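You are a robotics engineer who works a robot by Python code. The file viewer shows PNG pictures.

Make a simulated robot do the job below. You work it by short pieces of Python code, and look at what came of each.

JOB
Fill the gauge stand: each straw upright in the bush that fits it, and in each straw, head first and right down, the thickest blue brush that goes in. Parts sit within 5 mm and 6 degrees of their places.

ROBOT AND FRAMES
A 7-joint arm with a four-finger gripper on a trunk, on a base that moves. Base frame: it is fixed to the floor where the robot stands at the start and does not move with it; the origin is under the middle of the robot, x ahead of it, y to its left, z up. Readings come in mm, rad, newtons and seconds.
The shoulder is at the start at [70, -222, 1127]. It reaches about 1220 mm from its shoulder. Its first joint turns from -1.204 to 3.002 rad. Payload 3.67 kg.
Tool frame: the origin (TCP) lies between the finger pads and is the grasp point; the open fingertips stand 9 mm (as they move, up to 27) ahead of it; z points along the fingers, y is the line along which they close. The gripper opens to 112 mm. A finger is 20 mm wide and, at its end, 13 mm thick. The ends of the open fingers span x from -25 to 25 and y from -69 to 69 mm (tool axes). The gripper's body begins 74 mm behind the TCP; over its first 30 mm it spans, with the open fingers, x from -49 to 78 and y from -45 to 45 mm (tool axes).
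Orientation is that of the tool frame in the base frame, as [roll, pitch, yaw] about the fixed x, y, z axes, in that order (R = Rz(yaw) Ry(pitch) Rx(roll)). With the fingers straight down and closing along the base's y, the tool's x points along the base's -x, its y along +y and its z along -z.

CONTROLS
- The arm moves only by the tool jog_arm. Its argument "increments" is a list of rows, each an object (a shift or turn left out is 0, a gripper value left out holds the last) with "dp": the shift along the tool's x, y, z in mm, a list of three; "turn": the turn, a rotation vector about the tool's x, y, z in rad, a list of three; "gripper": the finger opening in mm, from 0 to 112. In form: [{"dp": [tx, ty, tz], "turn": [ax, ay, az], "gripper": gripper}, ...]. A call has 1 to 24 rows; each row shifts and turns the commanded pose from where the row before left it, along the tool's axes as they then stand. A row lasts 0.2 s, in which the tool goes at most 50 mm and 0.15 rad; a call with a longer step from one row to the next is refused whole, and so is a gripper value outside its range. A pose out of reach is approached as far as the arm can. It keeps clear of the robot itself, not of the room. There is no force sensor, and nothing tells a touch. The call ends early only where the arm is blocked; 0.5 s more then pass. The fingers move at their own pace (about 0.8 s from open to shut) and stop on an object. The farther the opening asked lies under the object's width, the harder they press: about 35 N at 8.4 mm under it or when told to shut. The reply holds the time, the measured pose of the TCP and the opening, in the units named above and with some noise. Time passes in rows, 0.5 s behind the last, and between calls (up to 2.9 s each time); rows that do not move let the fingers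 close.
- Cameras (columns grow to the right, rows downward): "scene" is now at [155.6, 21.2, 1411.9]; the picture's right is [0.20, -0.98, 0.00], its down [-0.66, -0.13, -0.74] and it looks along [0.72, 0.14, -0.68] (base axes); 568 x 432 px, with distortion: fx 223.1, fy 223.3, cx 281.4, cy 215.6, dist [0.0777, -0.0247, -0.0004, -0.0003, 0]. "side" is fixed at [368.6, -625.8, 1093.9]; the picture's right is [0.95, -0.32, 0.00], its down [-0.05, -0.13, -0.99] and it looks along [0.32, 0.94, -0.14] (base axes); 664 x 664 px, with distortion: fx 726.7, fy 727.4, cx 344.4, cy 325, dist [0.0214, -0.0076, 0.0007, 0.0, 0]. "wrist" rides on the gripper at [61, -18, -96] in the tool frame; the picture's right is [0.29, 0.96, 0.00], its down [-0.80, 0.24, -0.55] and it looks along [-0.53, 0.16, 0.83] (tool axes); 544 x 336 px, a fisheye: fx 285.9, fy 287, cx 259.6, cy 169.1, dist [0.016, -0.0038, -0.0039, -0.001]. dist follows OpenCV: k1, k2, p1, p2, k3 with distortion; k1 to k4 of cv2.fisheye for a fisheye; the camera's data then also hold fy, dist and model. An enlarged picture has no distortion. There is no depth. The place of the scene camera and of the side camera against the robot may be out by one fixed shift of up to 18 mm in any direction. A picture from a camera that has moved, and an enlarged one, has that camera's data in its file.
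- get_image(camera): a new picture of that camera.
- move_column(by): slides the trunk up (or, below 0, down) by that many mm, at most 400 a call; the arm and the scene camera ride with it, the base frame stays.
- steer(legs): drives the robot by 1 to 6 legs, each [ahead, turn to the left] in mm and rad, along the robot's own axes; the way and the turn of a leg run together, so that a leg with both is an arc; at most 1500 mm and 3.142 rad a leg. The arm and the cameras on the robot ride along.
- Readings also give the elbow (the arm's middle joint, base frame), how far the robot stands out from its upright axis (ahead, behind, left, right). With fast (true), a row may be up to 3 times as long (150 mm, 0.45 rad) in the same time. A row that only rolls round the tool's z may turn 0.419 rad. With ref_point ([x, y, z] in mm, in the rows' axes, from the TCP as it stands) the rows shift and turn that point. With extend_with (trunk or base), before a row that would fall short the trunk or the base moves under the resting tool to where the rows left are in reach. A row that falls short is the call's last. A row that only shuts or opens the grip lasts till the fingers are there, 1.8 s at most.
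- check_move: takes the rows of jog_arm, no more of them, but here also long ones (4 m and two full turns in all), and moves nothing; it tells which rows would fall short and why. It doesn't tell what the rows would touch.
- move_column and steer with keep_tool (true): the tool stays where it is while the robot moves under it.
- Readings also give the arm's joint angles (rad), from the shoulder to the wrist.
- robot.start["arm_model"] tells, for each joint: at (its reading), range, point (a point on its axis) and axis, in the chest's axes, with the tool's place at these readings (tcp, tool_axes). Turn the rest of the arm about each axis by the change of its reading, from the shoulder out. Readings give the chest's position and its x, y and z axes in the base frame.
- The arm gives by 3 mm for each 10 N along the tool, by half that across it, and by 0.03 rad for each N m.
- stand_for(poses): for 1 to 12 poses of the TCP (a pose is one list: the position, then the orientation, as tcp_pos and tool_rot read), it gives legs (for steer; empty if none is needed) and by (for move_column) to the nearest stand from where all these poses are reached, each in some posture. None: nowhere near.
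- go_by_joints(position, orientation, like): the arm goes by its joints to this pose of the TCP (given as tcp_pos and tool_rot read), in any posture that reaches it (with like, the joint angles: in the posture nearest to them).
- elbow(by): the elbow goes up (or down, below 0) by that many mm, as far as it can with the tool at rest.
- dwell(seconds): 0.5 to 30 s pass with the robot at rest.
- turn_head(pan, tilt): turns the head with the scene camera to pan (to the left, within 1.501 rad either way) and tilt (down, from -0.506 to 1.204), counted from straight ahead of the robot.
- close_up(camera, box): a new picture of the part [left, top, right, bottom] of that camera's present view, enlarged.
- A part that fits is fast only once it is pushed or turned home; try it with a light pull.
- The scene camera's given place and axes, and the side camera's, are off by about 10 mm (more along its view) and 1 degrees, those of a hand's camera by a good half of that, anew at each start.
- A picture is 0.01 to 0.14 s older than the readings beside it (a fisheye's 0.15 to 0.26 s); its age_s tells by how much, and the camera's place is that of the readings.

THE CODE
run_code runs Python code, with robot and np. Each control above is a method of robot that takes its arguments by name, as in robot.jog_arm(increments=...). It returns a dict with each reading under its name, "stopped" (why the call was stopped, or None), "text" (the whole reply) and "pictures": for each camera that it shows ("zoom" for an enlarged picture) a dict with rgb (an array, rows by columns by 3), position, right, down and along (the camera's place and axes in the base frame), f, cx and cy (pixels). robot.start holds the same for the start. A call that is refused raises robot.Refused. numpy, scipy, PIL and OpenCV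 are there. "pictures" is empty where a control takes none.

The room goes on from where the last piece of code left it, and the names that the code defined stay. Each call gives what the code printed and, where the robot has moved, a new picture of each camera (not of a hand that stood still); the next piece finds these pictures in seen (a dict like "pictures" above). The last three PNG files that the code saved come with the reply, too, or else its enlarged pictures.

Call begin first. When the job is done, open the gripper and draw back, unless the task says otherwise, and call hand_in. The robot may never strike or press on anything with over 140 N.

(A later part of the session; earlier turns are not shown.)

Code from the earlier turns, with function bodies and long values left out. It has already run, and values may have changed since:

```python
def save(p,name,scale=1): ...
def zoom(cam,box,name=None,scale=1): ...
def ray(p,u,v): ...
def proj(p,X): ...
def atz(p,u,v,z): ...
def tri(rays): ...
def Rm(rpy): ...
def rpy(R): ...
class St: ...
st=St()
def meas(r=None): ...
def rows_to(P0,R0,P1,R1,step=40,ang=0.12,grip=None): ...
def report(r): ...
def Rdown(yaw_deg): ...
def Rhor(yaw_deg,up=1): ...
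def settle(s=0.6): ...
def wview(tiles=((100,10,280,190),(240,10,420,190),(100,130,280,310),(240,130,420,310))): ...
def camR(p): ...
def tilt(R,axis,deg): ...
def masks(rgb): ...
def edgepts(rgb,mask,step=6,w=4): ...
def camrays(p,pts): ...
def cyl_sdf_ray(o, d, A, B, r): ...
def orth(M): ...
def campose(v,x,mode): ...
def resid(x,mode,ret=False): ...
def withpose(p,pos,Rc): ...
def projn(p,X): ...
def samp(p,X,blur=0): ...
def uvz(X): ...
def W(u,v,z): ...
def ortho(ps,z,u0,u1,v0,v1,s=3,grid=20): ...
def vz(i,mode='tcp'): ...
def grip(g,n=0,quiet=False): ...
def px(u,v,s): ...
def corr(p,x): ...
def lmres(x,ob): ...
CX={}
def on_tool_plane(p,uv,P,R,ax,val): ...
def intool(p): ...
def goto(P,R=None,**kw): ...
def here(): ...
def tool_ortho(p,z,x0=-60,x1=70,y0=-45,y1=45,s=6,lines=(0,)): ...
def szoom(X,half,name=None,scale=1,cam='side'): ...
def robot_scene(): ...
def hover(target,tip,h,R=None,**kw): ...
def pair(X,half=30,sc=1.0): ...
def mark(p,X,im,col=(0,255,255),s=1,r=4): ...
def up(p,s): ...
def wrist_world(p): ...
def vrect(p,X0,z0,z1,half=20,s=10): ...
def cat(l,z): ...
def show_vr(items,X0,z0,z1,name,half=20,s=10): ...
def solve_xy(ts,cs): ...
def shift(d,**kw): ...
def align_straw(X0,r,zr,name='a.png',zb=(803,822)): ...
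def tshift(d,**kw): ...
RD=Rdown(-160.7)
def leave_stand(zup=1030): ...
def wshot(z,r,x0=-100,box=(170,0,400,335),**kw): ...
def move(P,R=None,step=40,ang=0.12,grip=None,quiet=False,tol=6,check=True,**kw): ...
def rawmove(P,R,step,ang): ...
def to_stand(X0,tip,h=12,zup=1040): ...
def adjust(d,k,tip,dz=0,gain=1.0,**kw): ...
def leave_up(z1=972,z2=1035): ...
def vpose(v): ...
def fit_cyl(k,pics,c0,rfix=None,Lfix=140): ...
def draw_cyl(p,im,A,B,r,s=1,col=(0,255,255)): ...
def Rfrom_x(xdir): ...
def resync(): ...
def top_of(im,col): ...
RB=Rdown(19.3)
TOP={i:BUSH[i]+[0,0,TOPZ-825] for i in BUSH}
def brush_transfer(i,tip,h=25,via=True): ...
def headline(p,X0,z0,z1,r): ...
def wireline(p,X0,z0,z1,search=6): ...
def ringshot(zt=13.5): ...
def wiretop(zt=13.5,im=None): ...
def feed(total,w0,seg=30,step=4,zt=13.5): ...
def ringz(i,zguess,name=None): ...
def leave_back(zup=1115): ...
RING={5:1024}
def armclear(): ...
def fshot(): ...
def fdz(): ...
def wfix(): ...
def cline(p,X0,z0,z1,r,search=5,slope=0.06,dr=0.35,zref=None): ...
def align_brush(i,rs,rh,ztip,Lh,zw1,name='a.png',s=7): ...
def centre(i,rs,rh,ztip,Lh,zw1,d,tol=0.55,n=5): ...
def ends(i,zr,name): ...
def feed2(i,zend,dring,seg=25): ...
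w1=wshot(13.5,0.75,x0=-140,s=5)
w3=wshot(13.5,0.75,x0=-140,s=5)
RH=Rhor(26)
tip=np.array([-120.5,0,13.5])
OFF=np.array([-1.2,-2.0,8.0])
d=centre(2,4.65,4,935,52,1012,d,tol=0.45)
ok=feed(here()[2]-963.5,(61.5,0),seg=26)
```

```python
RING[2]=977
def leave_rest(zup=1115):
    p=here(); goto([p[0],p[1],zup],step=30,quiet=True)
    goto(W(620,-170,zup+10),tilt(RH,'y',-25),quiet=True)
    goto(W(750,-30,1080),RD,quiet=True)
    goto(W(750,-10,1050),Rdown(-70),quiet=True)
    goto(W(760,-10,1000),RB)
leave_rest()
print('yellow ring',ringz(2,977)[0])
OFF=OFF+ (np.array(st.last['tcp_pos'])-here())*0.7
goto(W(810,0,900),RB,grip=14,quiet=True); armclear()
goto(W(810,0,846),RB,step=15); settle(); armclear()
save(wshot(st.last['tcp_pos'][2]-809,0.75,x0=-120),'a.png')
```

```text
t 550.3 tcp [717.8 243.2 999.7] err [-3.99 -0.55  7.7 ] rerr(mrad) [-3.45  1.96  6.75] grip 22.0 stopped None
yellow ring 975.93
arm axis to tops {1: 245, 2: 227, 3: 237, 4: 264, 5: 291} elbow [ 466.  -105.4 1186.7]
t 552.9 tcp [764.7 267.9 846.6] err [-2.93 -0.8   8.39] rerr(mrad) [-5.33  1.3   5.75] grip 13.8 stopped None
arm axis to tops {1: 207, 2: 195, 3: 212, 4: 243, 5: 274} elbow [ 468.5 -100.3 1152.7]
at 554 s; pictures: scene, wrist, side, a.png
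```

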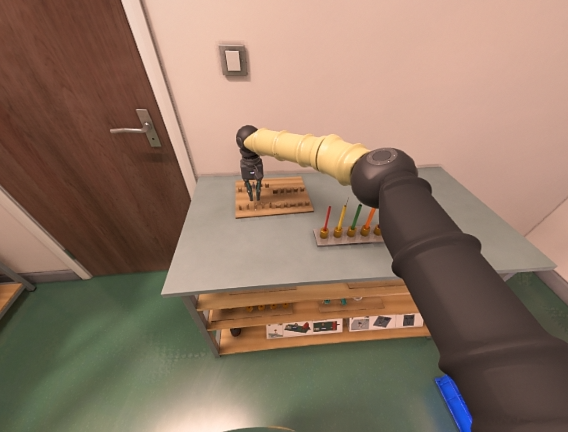

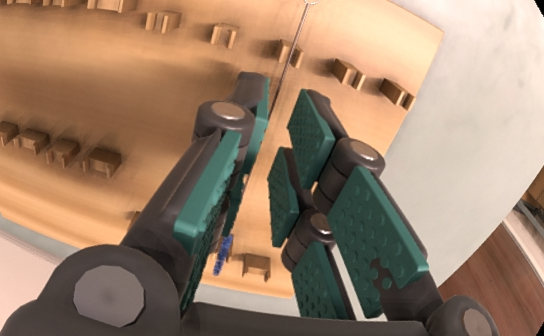

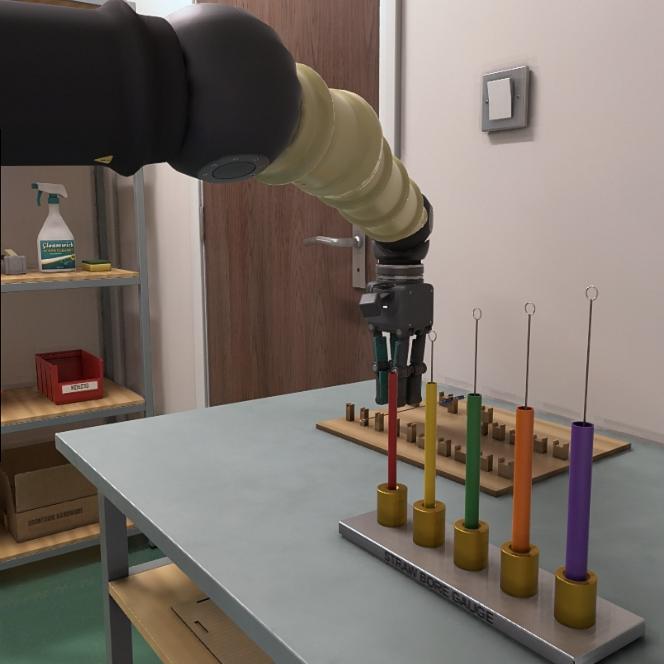

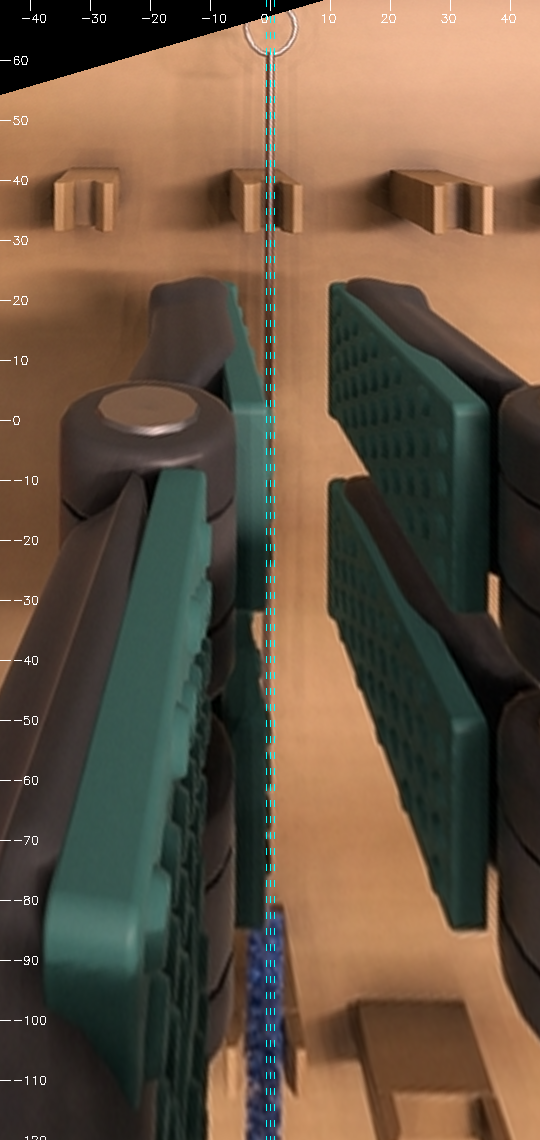

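```python
goto(W(809.5,0,822),RB,step=5); settle(0.5)
w1=wshot(13.5,0.75,x0=-140,s=5)
grip(0,2)
goto(W(809.5,0,845),RB,step=5); settle(0.5)
w3=wshot(13.5,0.75,x0=-140,s=5)
save(np.hstack([w1,w3]),'b.png')
print(st.last['grip_width'])
```

```text
t 555.0 tcp [765.1 268.1 820.9] err [-2.06 -0.44  6.69] rerr(mrad) [-5.33  1.3   5.75] grip 13.8 stopped None
t 556.4 tcp [765.4 267.9 820.7] err [-1.76 -0.64  6.49] rerr(mrad) [-5.33  1.3   5.75] grip 0.1 stopped None
t 557.9 tcp [764.8 267.5 843.9] err [-2.36 -1.04  6.69] rerr(mrad) [-5.33  1.3   5.75] grip 0.1 stopped None
0.1
at 558 s; pictures: scene, wrist, side, b.png
```

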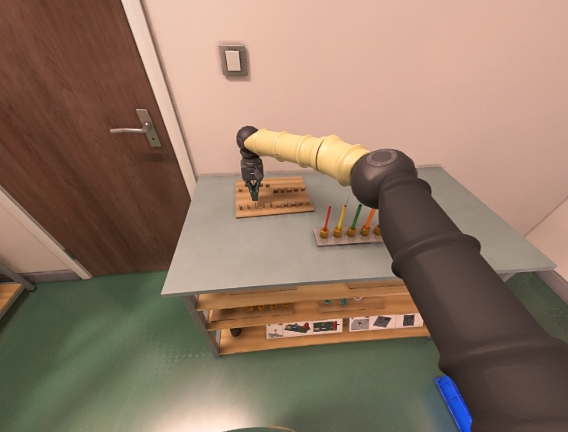

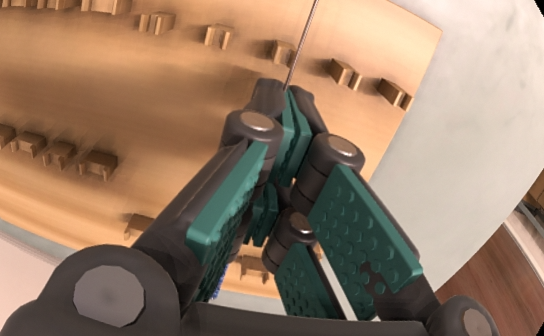

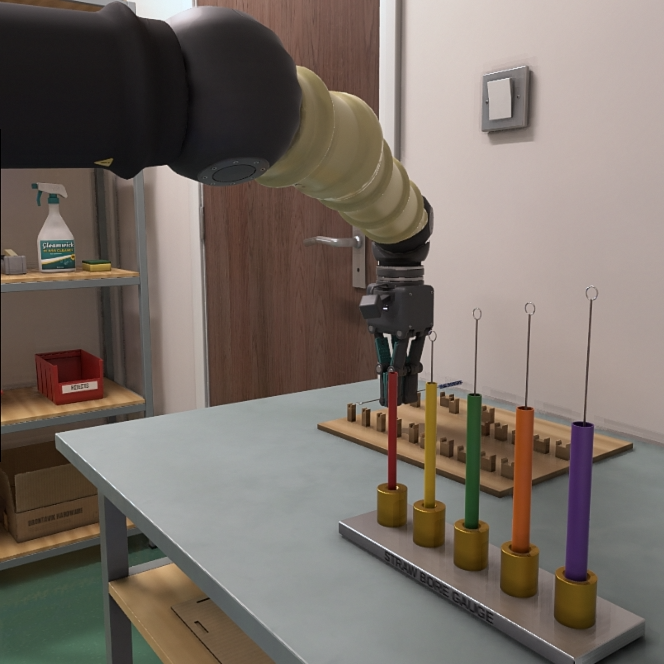

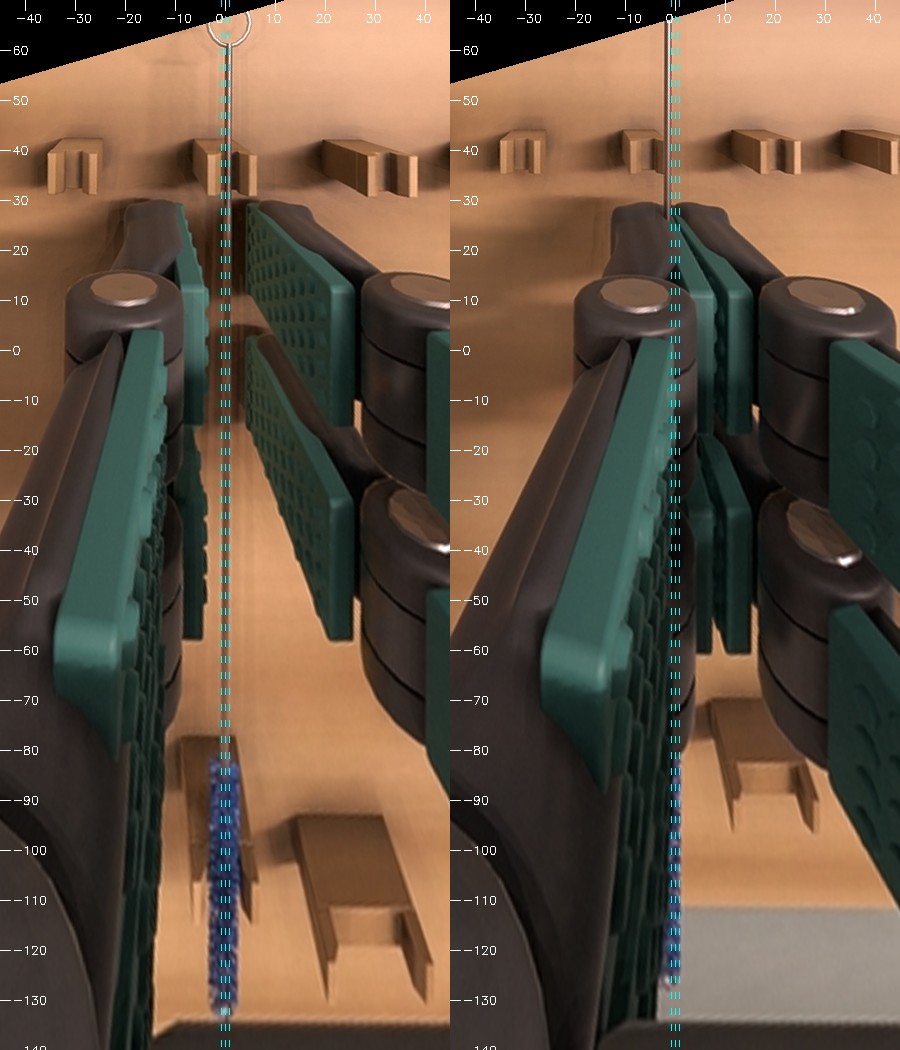

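```python
a=zoom('wrist',[250,40,340,150]); b=zoom('wrist',[195,215,285,315])
save(np.hstack([a['rgb'],b['rgb']]),'a.png')
p=szoom(W(840,0,820),115,'b.png',1.7)
z=corr(zoom('scene',[225,165,325,240],'c.png',2),CX['scene'])
```

```text
at 558 s; pictures: a.png, b.png, c.png
```

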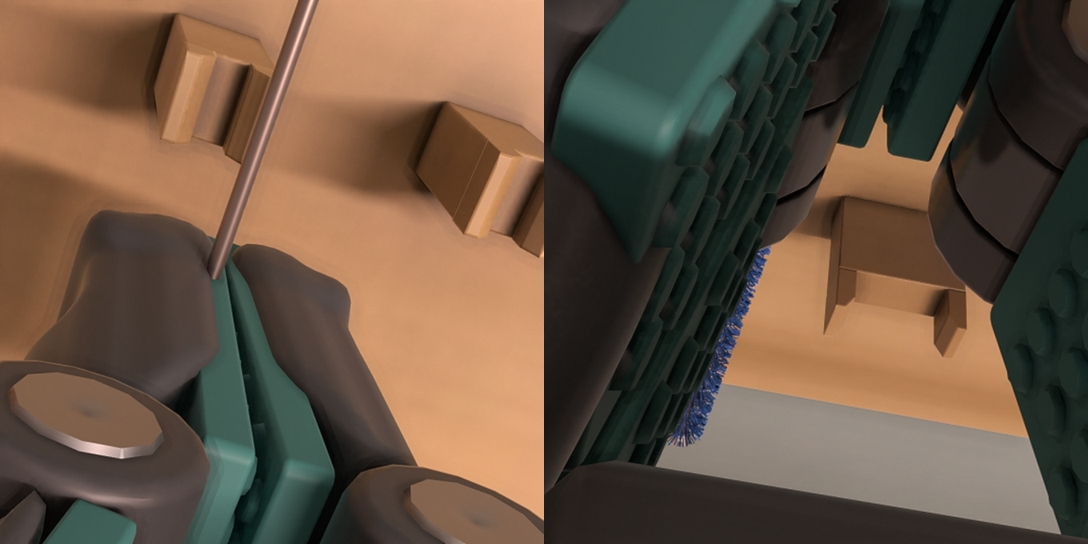

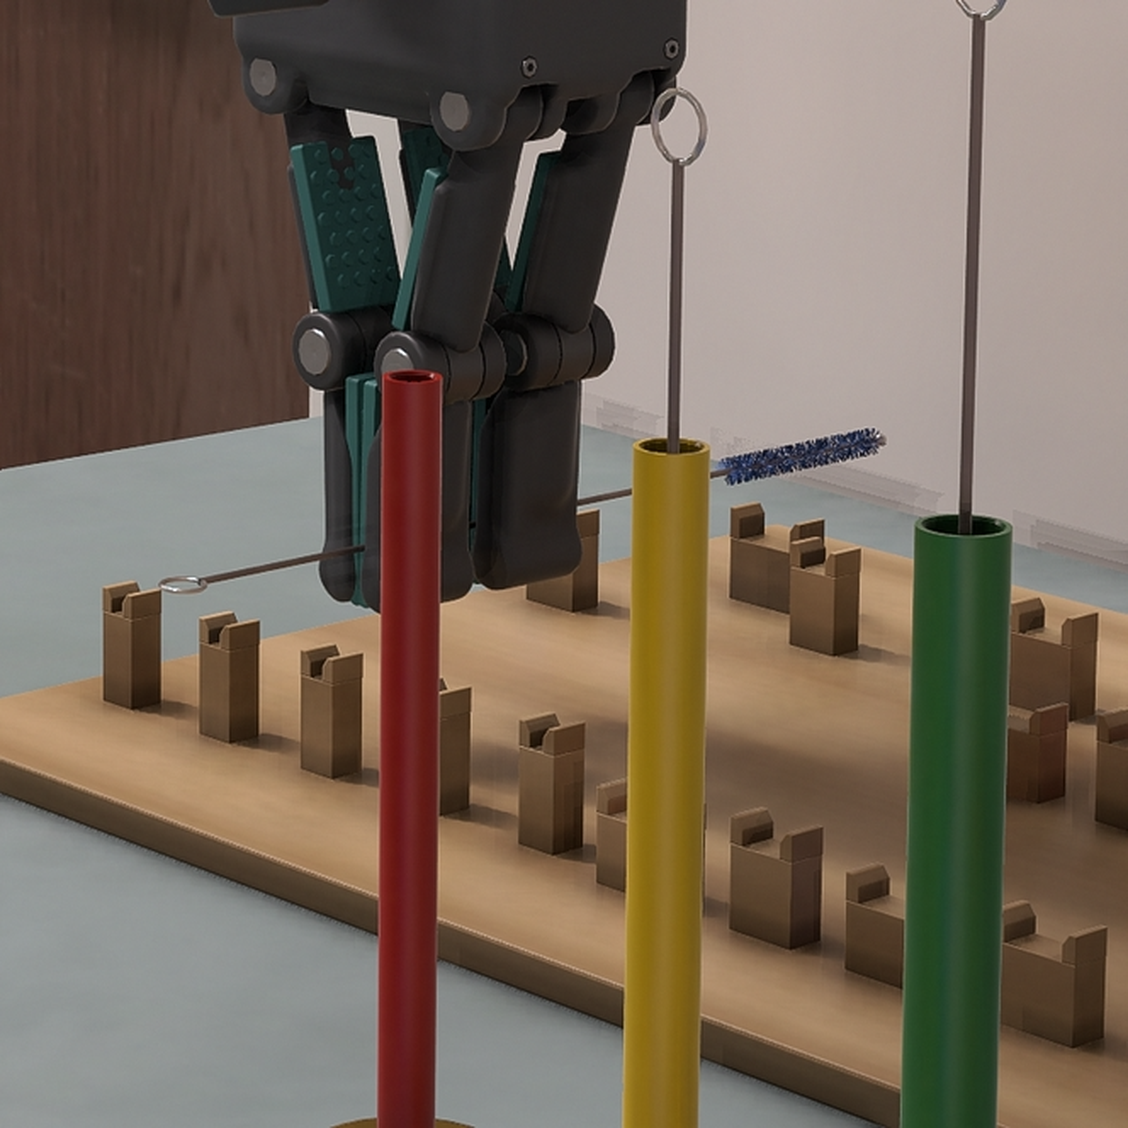

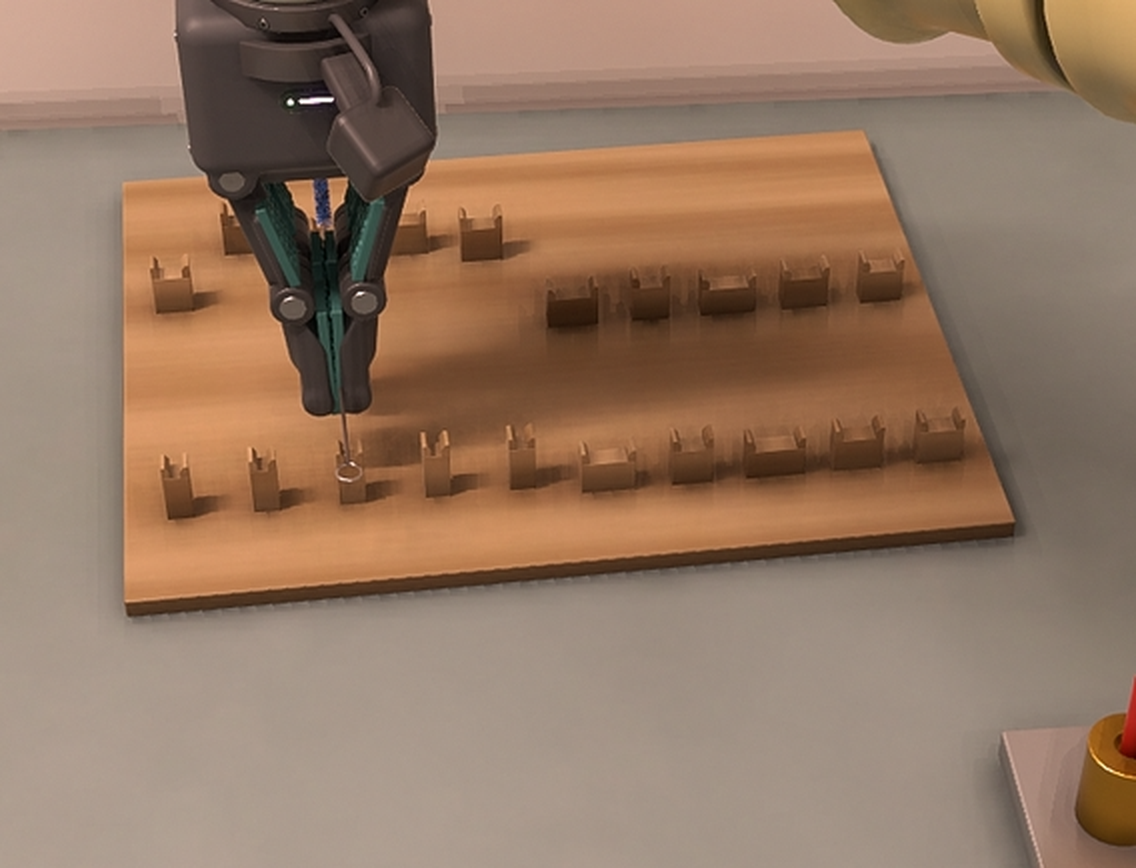

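```python
zz=zoom('wrist',[170,0,400,335])
save(np.hstack([tool_ortho(zz,34.5,x0=-130,s=5,lines=(0,-31,31)),tool_ortho(zz,13.5,x0=-130,s=5,lines=(-1.3,))]),'a.png')
for uv in ((125,602),(1014,522),(863,131),(123,183)): print(uvz(atz(z,*px(*uv,2),788)))
```

```text
[730.12  78.77 788.  ]
[ 732.92 -239.84  788.  ]
[ 991.04 -237.09  788.  ]
[988.6   81.45 788.  ]
at 558 s; pictures: a.png
```

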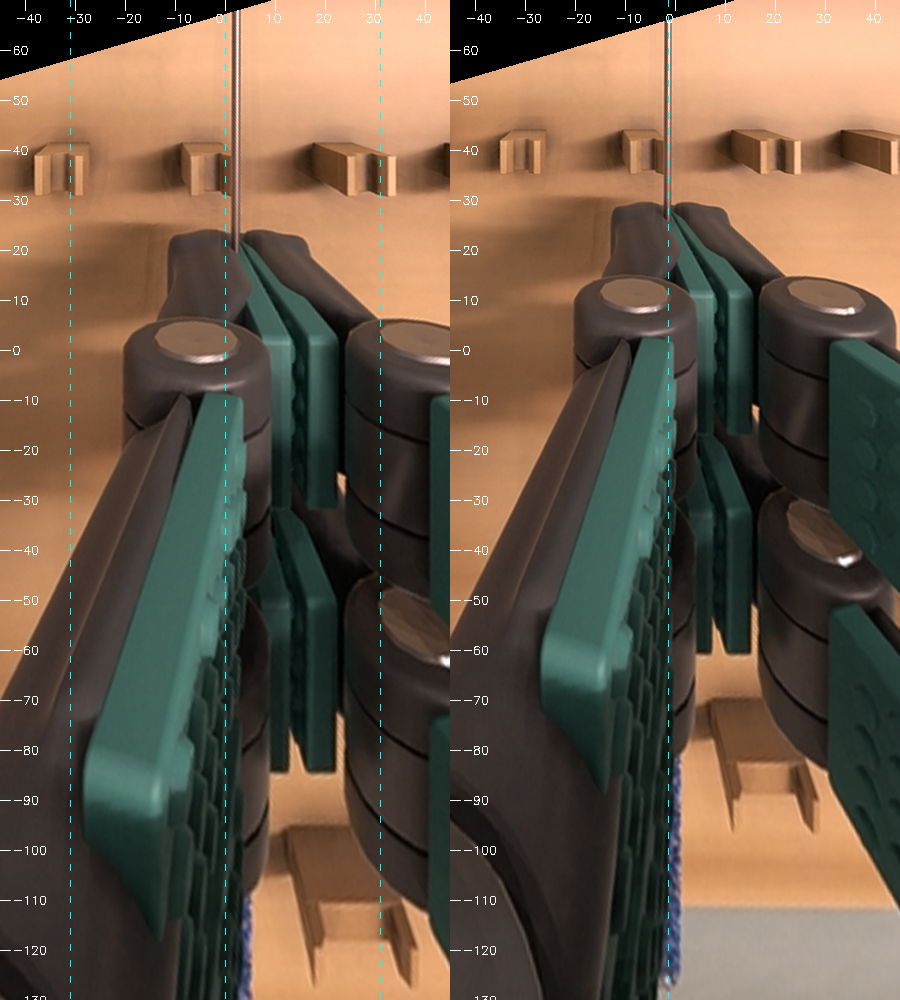

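```python
RB2=Rdown(19.3+0.3)
goto(W(809.5,-0.7,826),RB2,step=4); settle(0.5); report(st.last)
zz=zoom('wrist',[170,0,400,335])
save(tool_ortho(zz,14,x0=-130,s=6,lines=(0,)),'a.png')
p=szoom(W(840,0,810),105,'b.png',1.7)
```

```text
t 559.7 tcp [764.8 267.4 824.1] err [-2.59 -0.48  5.89] rerr(mrad) [-5.33  1.28  0.52] grip 0.1 stopped None
t 560.2 tcp [764.8 267.3 824.3] err [-2.59 -0.58  6.09] rerr(mrad) [-5.33  1.28  0.52] grip 0.1 stopped None
at 560 s; pictures: scene, wrist, side, a.png, b.png
```

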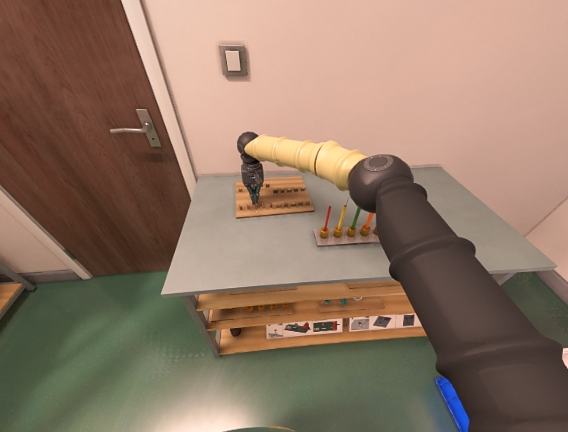

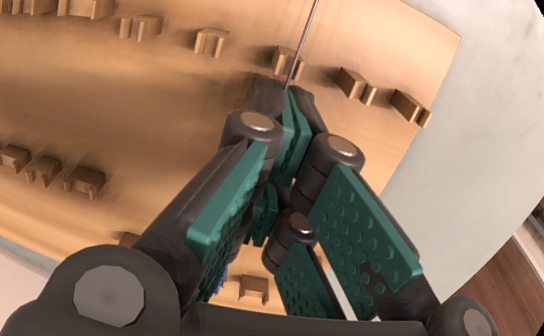

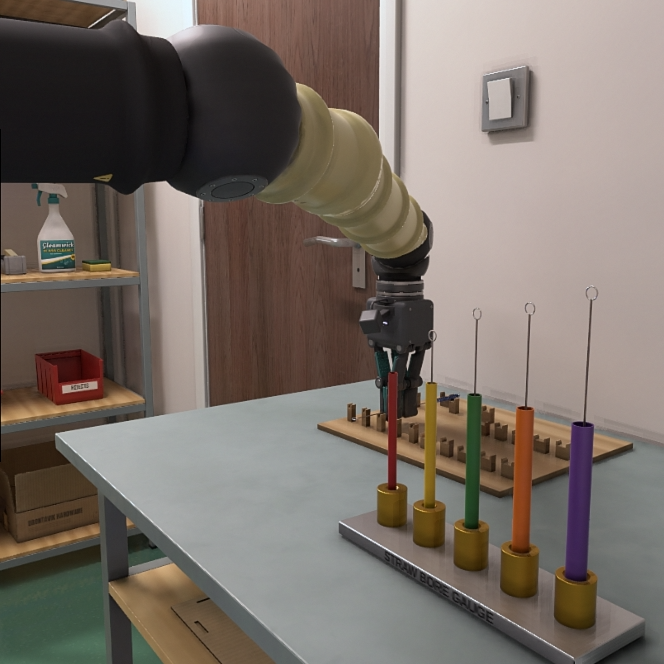

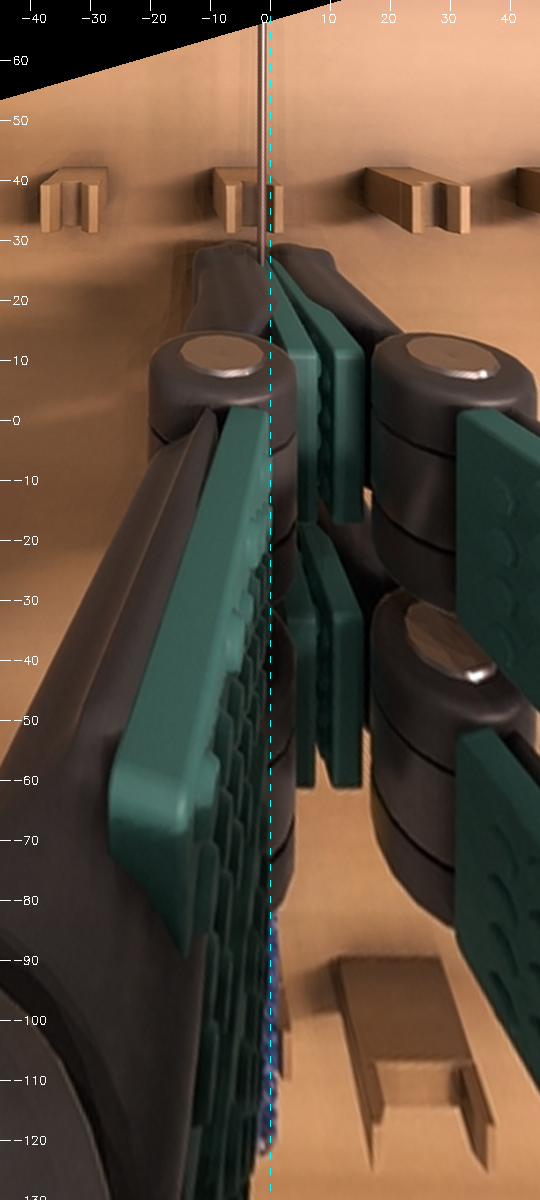

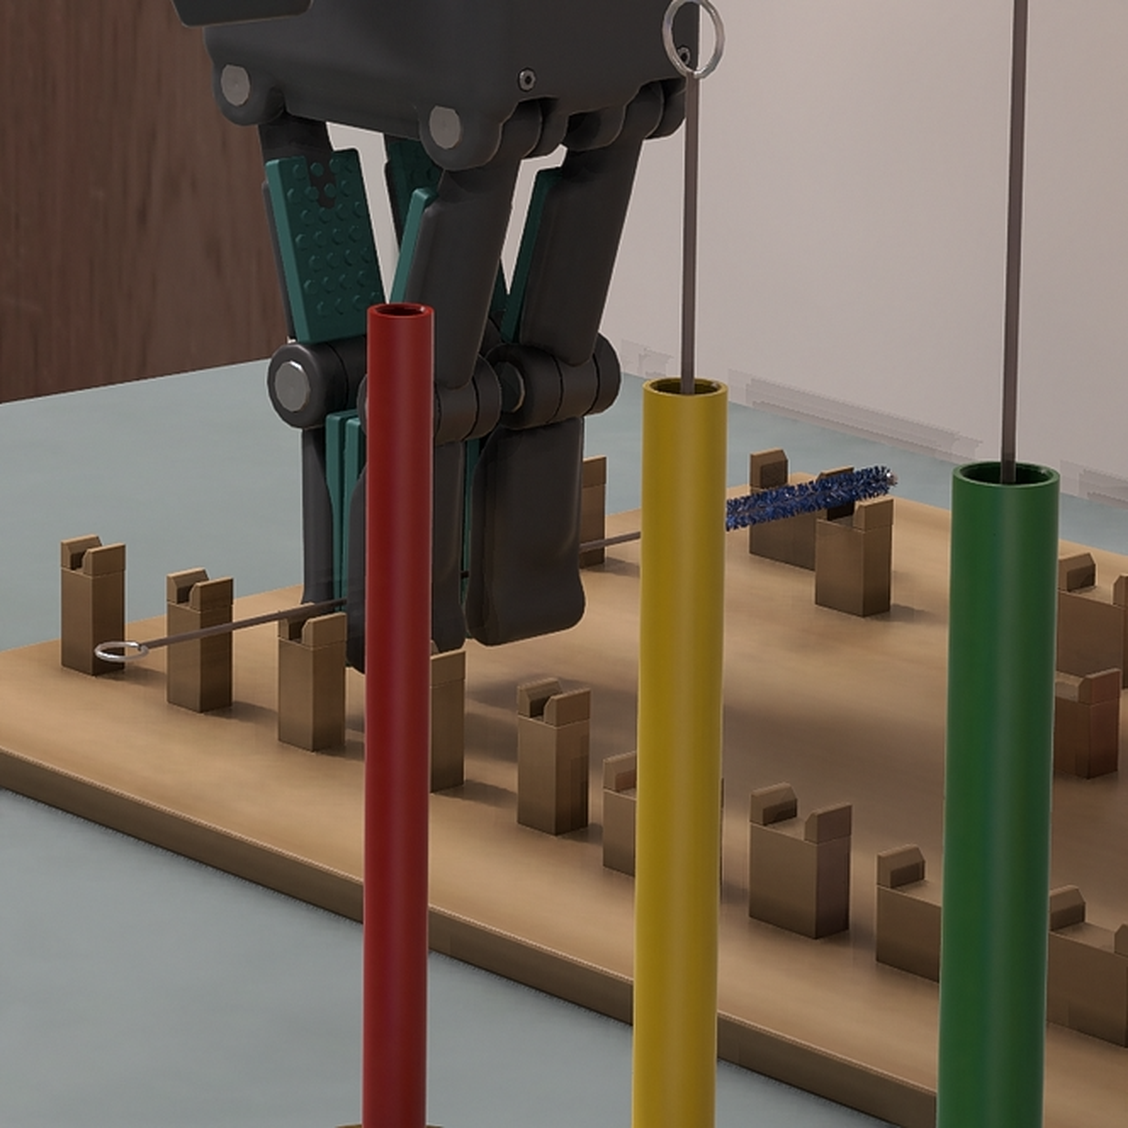

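```python
r=settle(0.5); report(r)
print(uvz(here()), uvz(np.array(r['tcp_pos'])))
p=zoom('wrist',(170,0,400,335))
a=tool_ortho(p,13.5,x0=-140,x1=70,y0=-25,y1=25,s=5,lines=(0,))
b=tool_ortho(p,17,x0=-140,x1=70,y0=-25,y1=25,s=5,lines=(0,))
save(np.hstack([a,b]),'w.png')
z=zoom('wrist',(220,0,380,160),'z.png')
s=szoom(W(830,-1,812),90,'s.png')
```

```text
t 560.7 tcp [764.9 267.3 824.4] err [-2.49 -0.58  6.19] rerr(mrad) [-5.33  1.28  0.52] grip 0.1 stopped None
[809.5  -0.7 826. ] [810.26  -0.53 824.4 ]
at 561 s; pictures: scene, wrist, side, w.png, z.png, s.png
```

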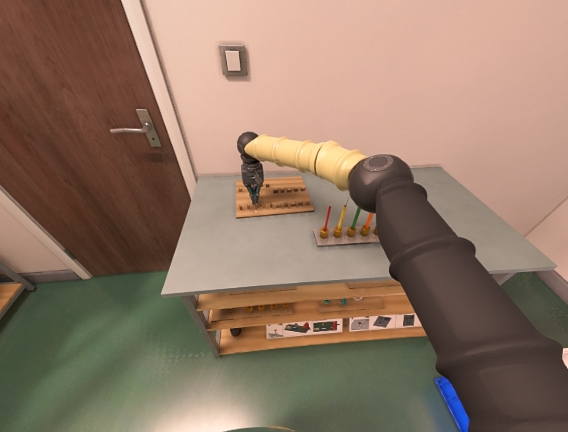

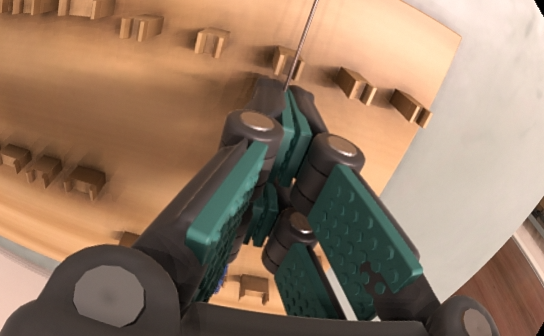

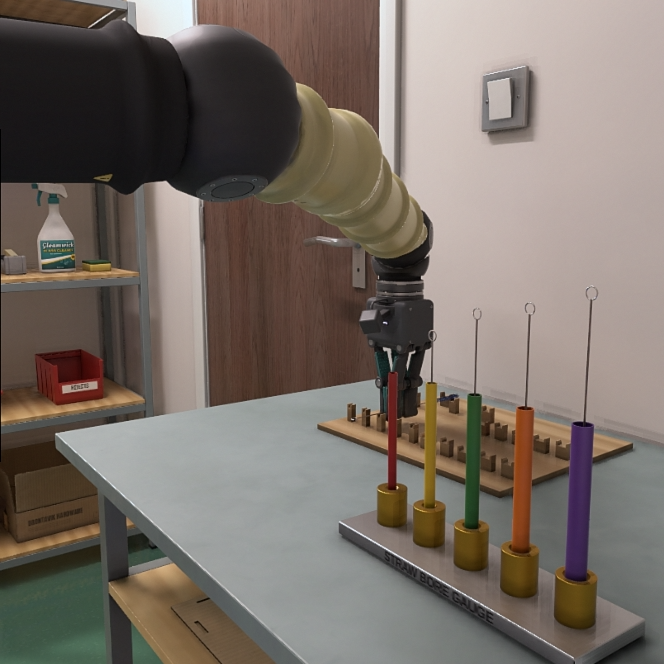

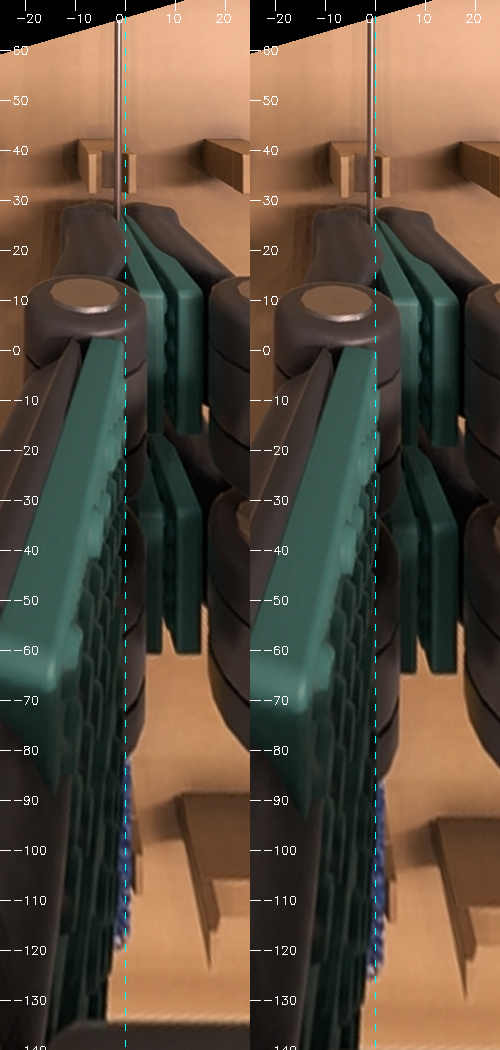

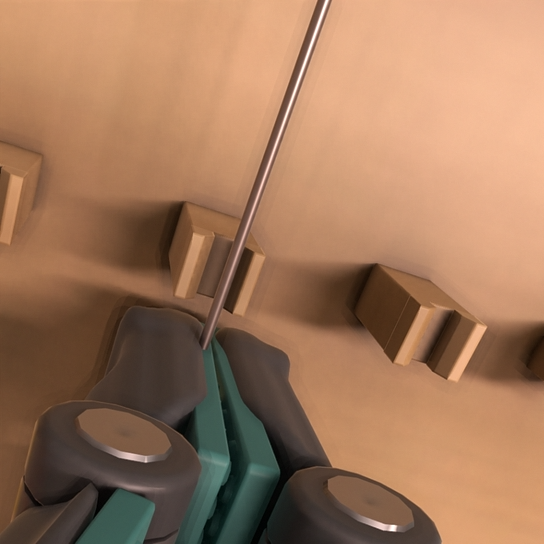

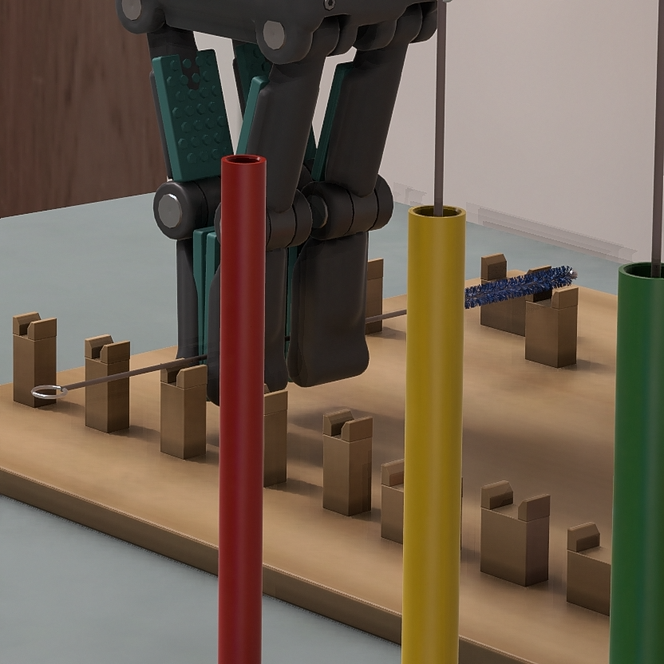

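```python
s=szoom(W(915,-1,810),28,'s.png')
s2=szoom(W(765,-1,810),40,'s2.png')
c=szoom(W(900,-1,810),60,'c.png',cam='scene')
for X in [W(914,-1,808),W(922,-1,808),W(930,-1,811)]: print(px(s,X) if False else proj(s,X))
for X in [W(740,-1,811),W(771,-1,808),W(779,-1,808)]: print(proj(s2,X))
```

```text
[325.67 351.16]
[385.42 338.19]
[445.38 294.13]
[171.94 356.82]
[370.5  338.24]
[420.51 327.39]
at 561 s; pictures: s.png, s2.png, c.png
```

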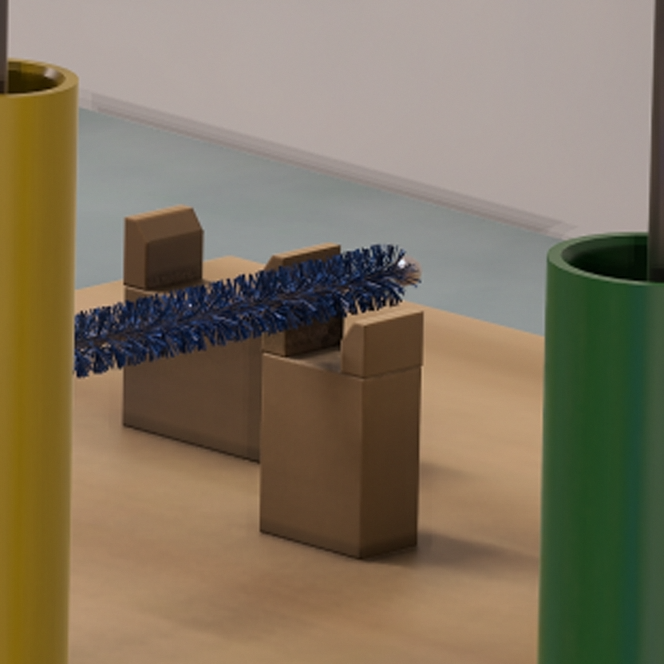

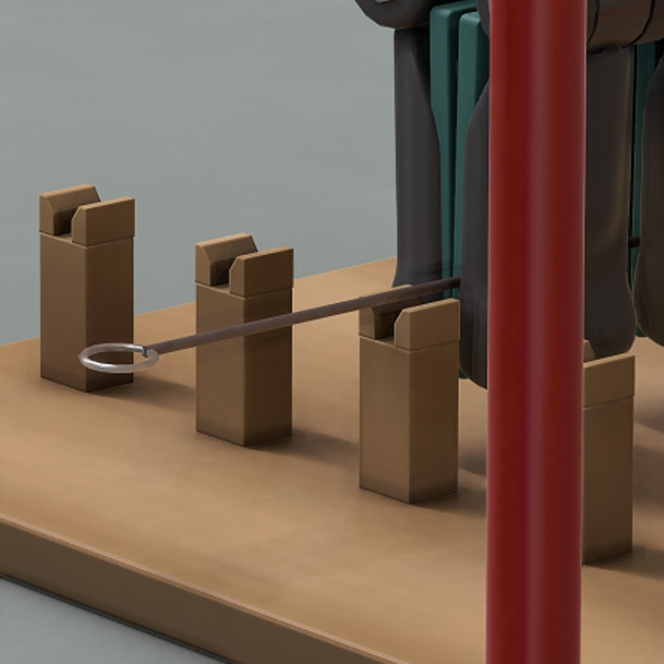

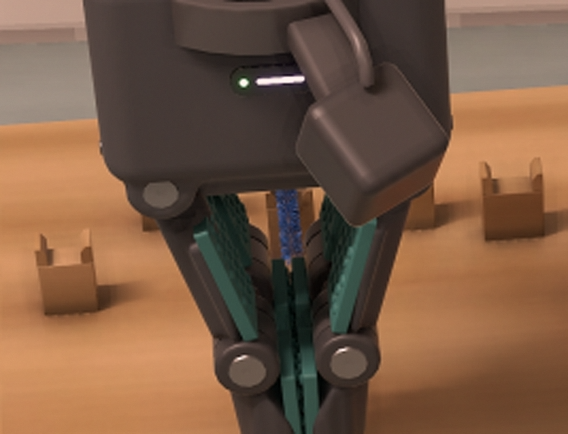

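```python
goto(W(813.5,-1.7,826),RB2,step=2)
goto(W(813.5,-1.7,823),RB2,step=1)
r=settle(0.5); report(r); print(uvz(np.array(r['tcp_pos'])))
s=szoom(W(915,-1,810),28,'s.png')
s2=szoom(W(765,-1,810),40,'s2.png')
z=zoom('wrist',(220,0,380,160),'z.png')
```

```text
t 561.8 tcp [769.5 269.  825.4] err [-2.    0.74  7.19] rerr(mrad) [-5.33  1.28  0.52] grip 0.1 stopped None
t 562.6 tcp [768.4 267.4 821.1] err [-3.1  -0.86  5.89] rerr(mrad) [-5.33  1.28  0.52] grip 0.1 stopped None
t 563.1 tcp [768.4 267.4 821.2] err [-3.1  -0.86  5.99] rerr(mrad) [-5.33  1.28  0.52] grip 0.1 stopped None
[813.6   -1.59 821.2 ]
at 563 s; pictures: scene, wrist, side, s.png, s2.png, z.png
```

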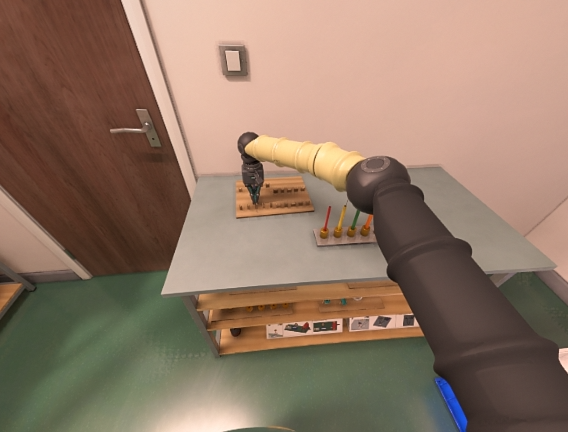

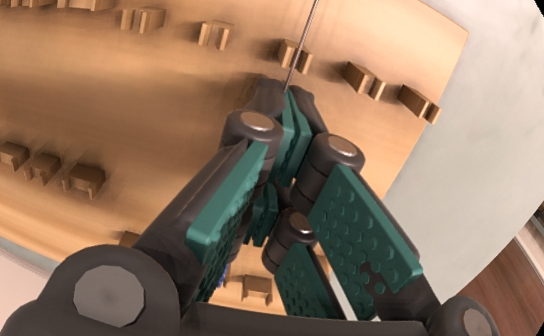

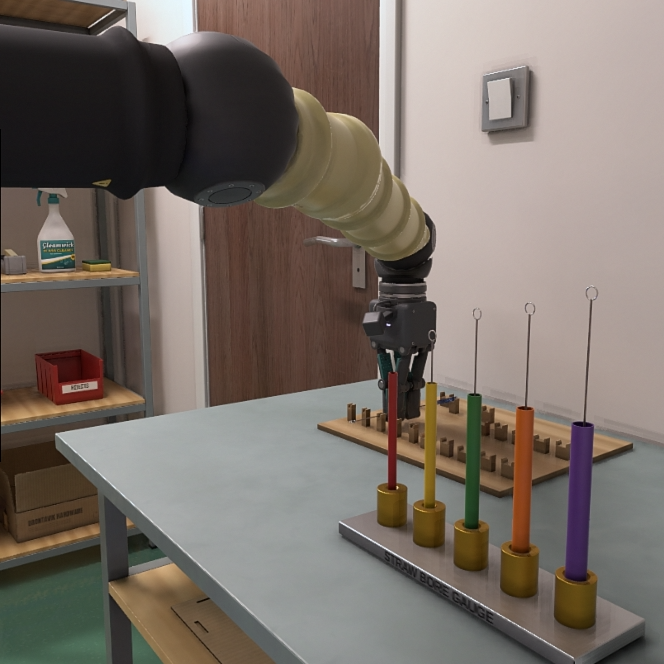

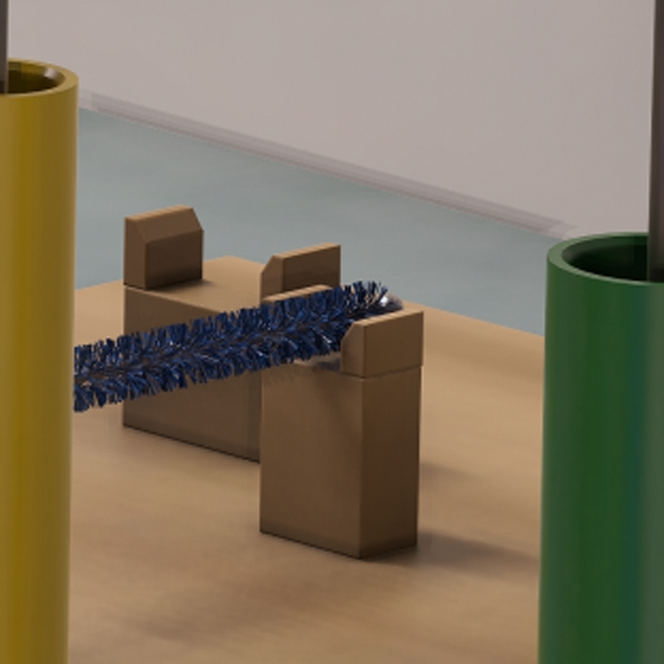

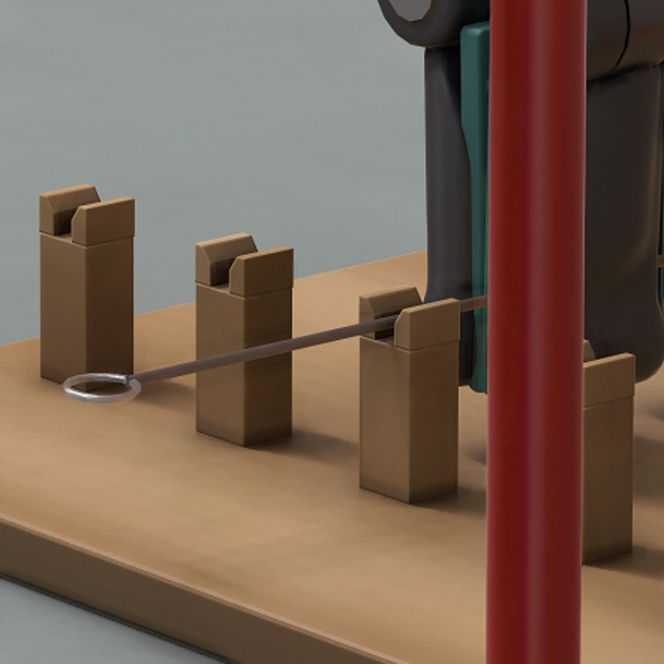

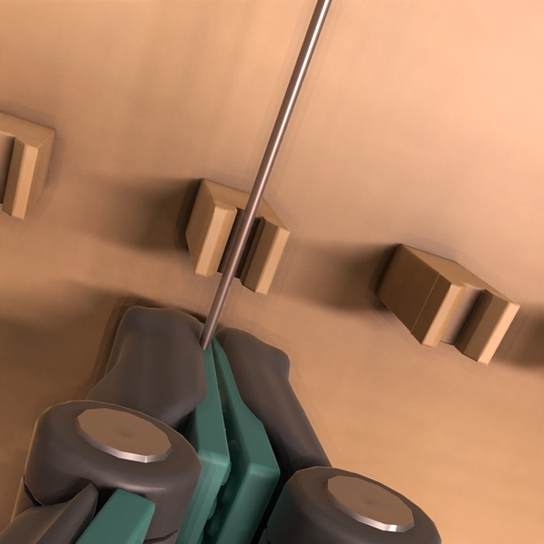

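```python
d=W(823.5,-1.7,823)-W(813.5,-1.7,823)
dt=st.R.T@d
rows=[{'dp':list(dt/2)},{'dp':list(dt/2)},{'dp':[0,0,0]},{'dp':[0,0,0],'gripper':4.5},{'dp':[0,0,0]}]
r=robot.jog_arm(increments=rows); st.last=r; st.P=st.P+d; report(r)
s=szoom(W(915,-1,810),28,'s.png')
s2=szoom(W(765,-1,810),40,'s2.png')
z=zoom('wrist',(220,0,380,160),'z.png')
```

```text
t 564.4 tcp [777.3 269.6 823. ] err [-3.64 -1.96  7.79] rerr(mrad) [-6.    3.17  0.52] grip 4.0 stopped None
at 564 s; pictures: scene, wrist, side, s.png, s2.png, z.png
```

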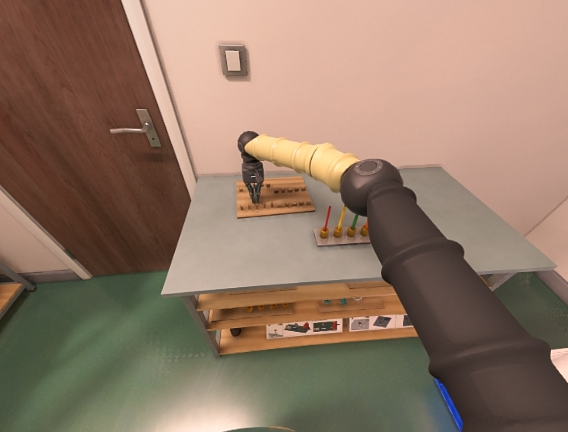

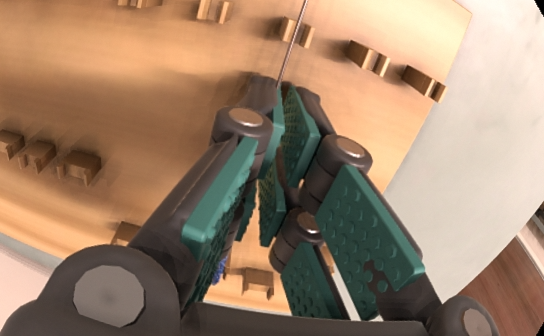

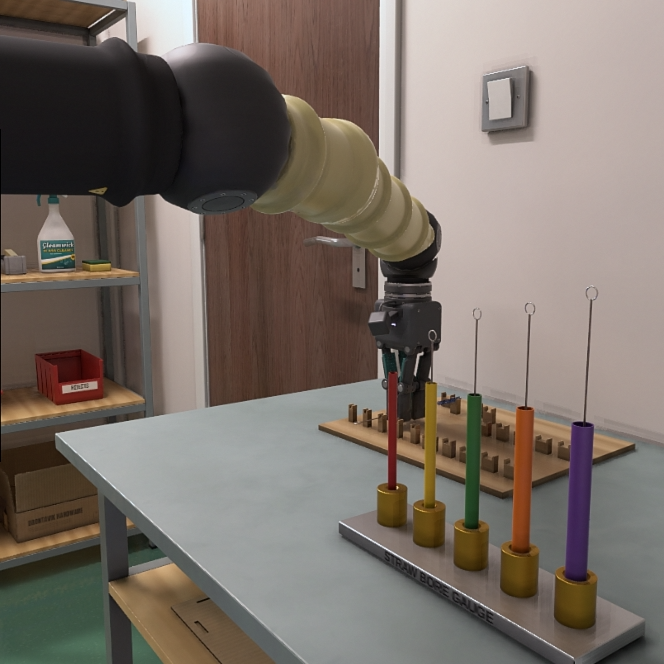

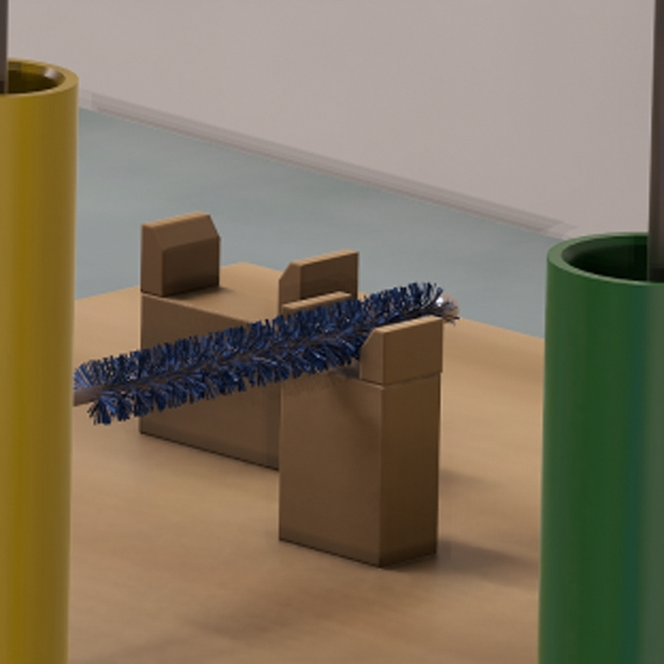

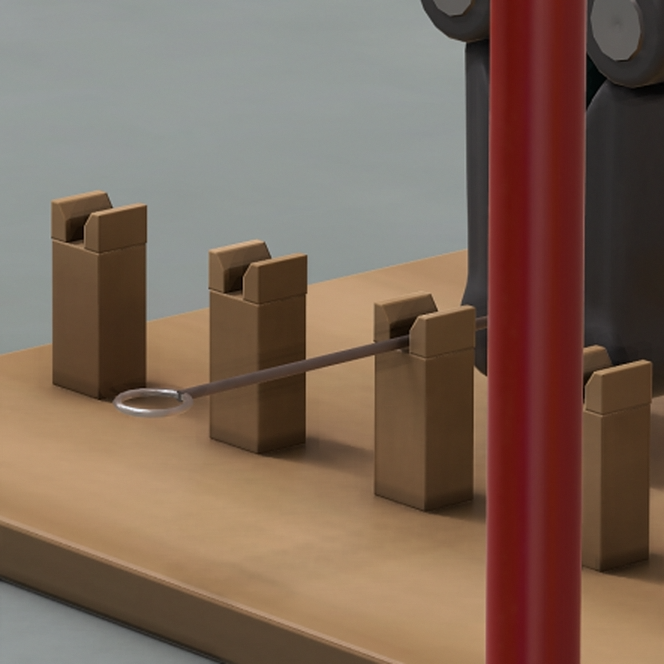

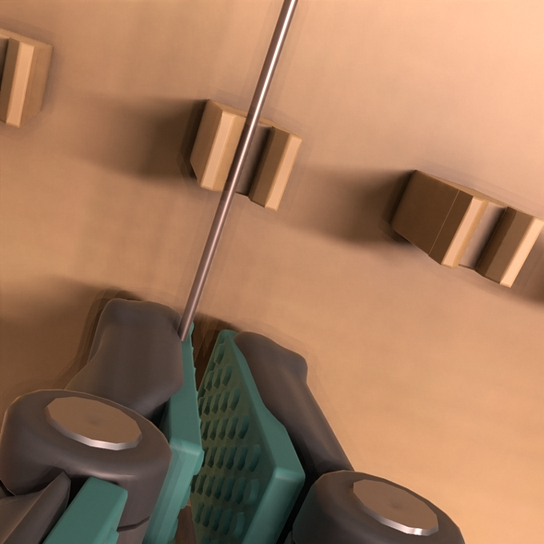

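```python
z0=zoom('wrist',(250,55,330,135))
goto(W(823.5,-1.7,820),RB2,step=1)
r=settle(0.5); report(r); print(uvz(np.array(r['tcp_pos'])))
z1=zoom('wrist',(250,55,330,135))
save(np.hstack([z0['rgb'],z1['rgb']]),'z.png')
s=szoom(W(915,-1,810),28,'s.png')
s2=szoom(W(765,-1,810),40,'s2.png')
```

```text
t 565.1 tcp [777.4 270.9 819.9] err [-3.54 -0.66  7.69] rerr(mrad) [-6.    3.17  0.52] grip 4.0 stopped None
t 565.6 tcp [777.4 271.  819.9] err [-3.54 -0.56  7.69] rerr(mrad) [-6.    3.17  0.52] grip 3.5 stopped None
[823.28  -1.17 819.9 ]
at 566 s; pictures: scene, wrist, side, z.png, s.png, s2.png
```

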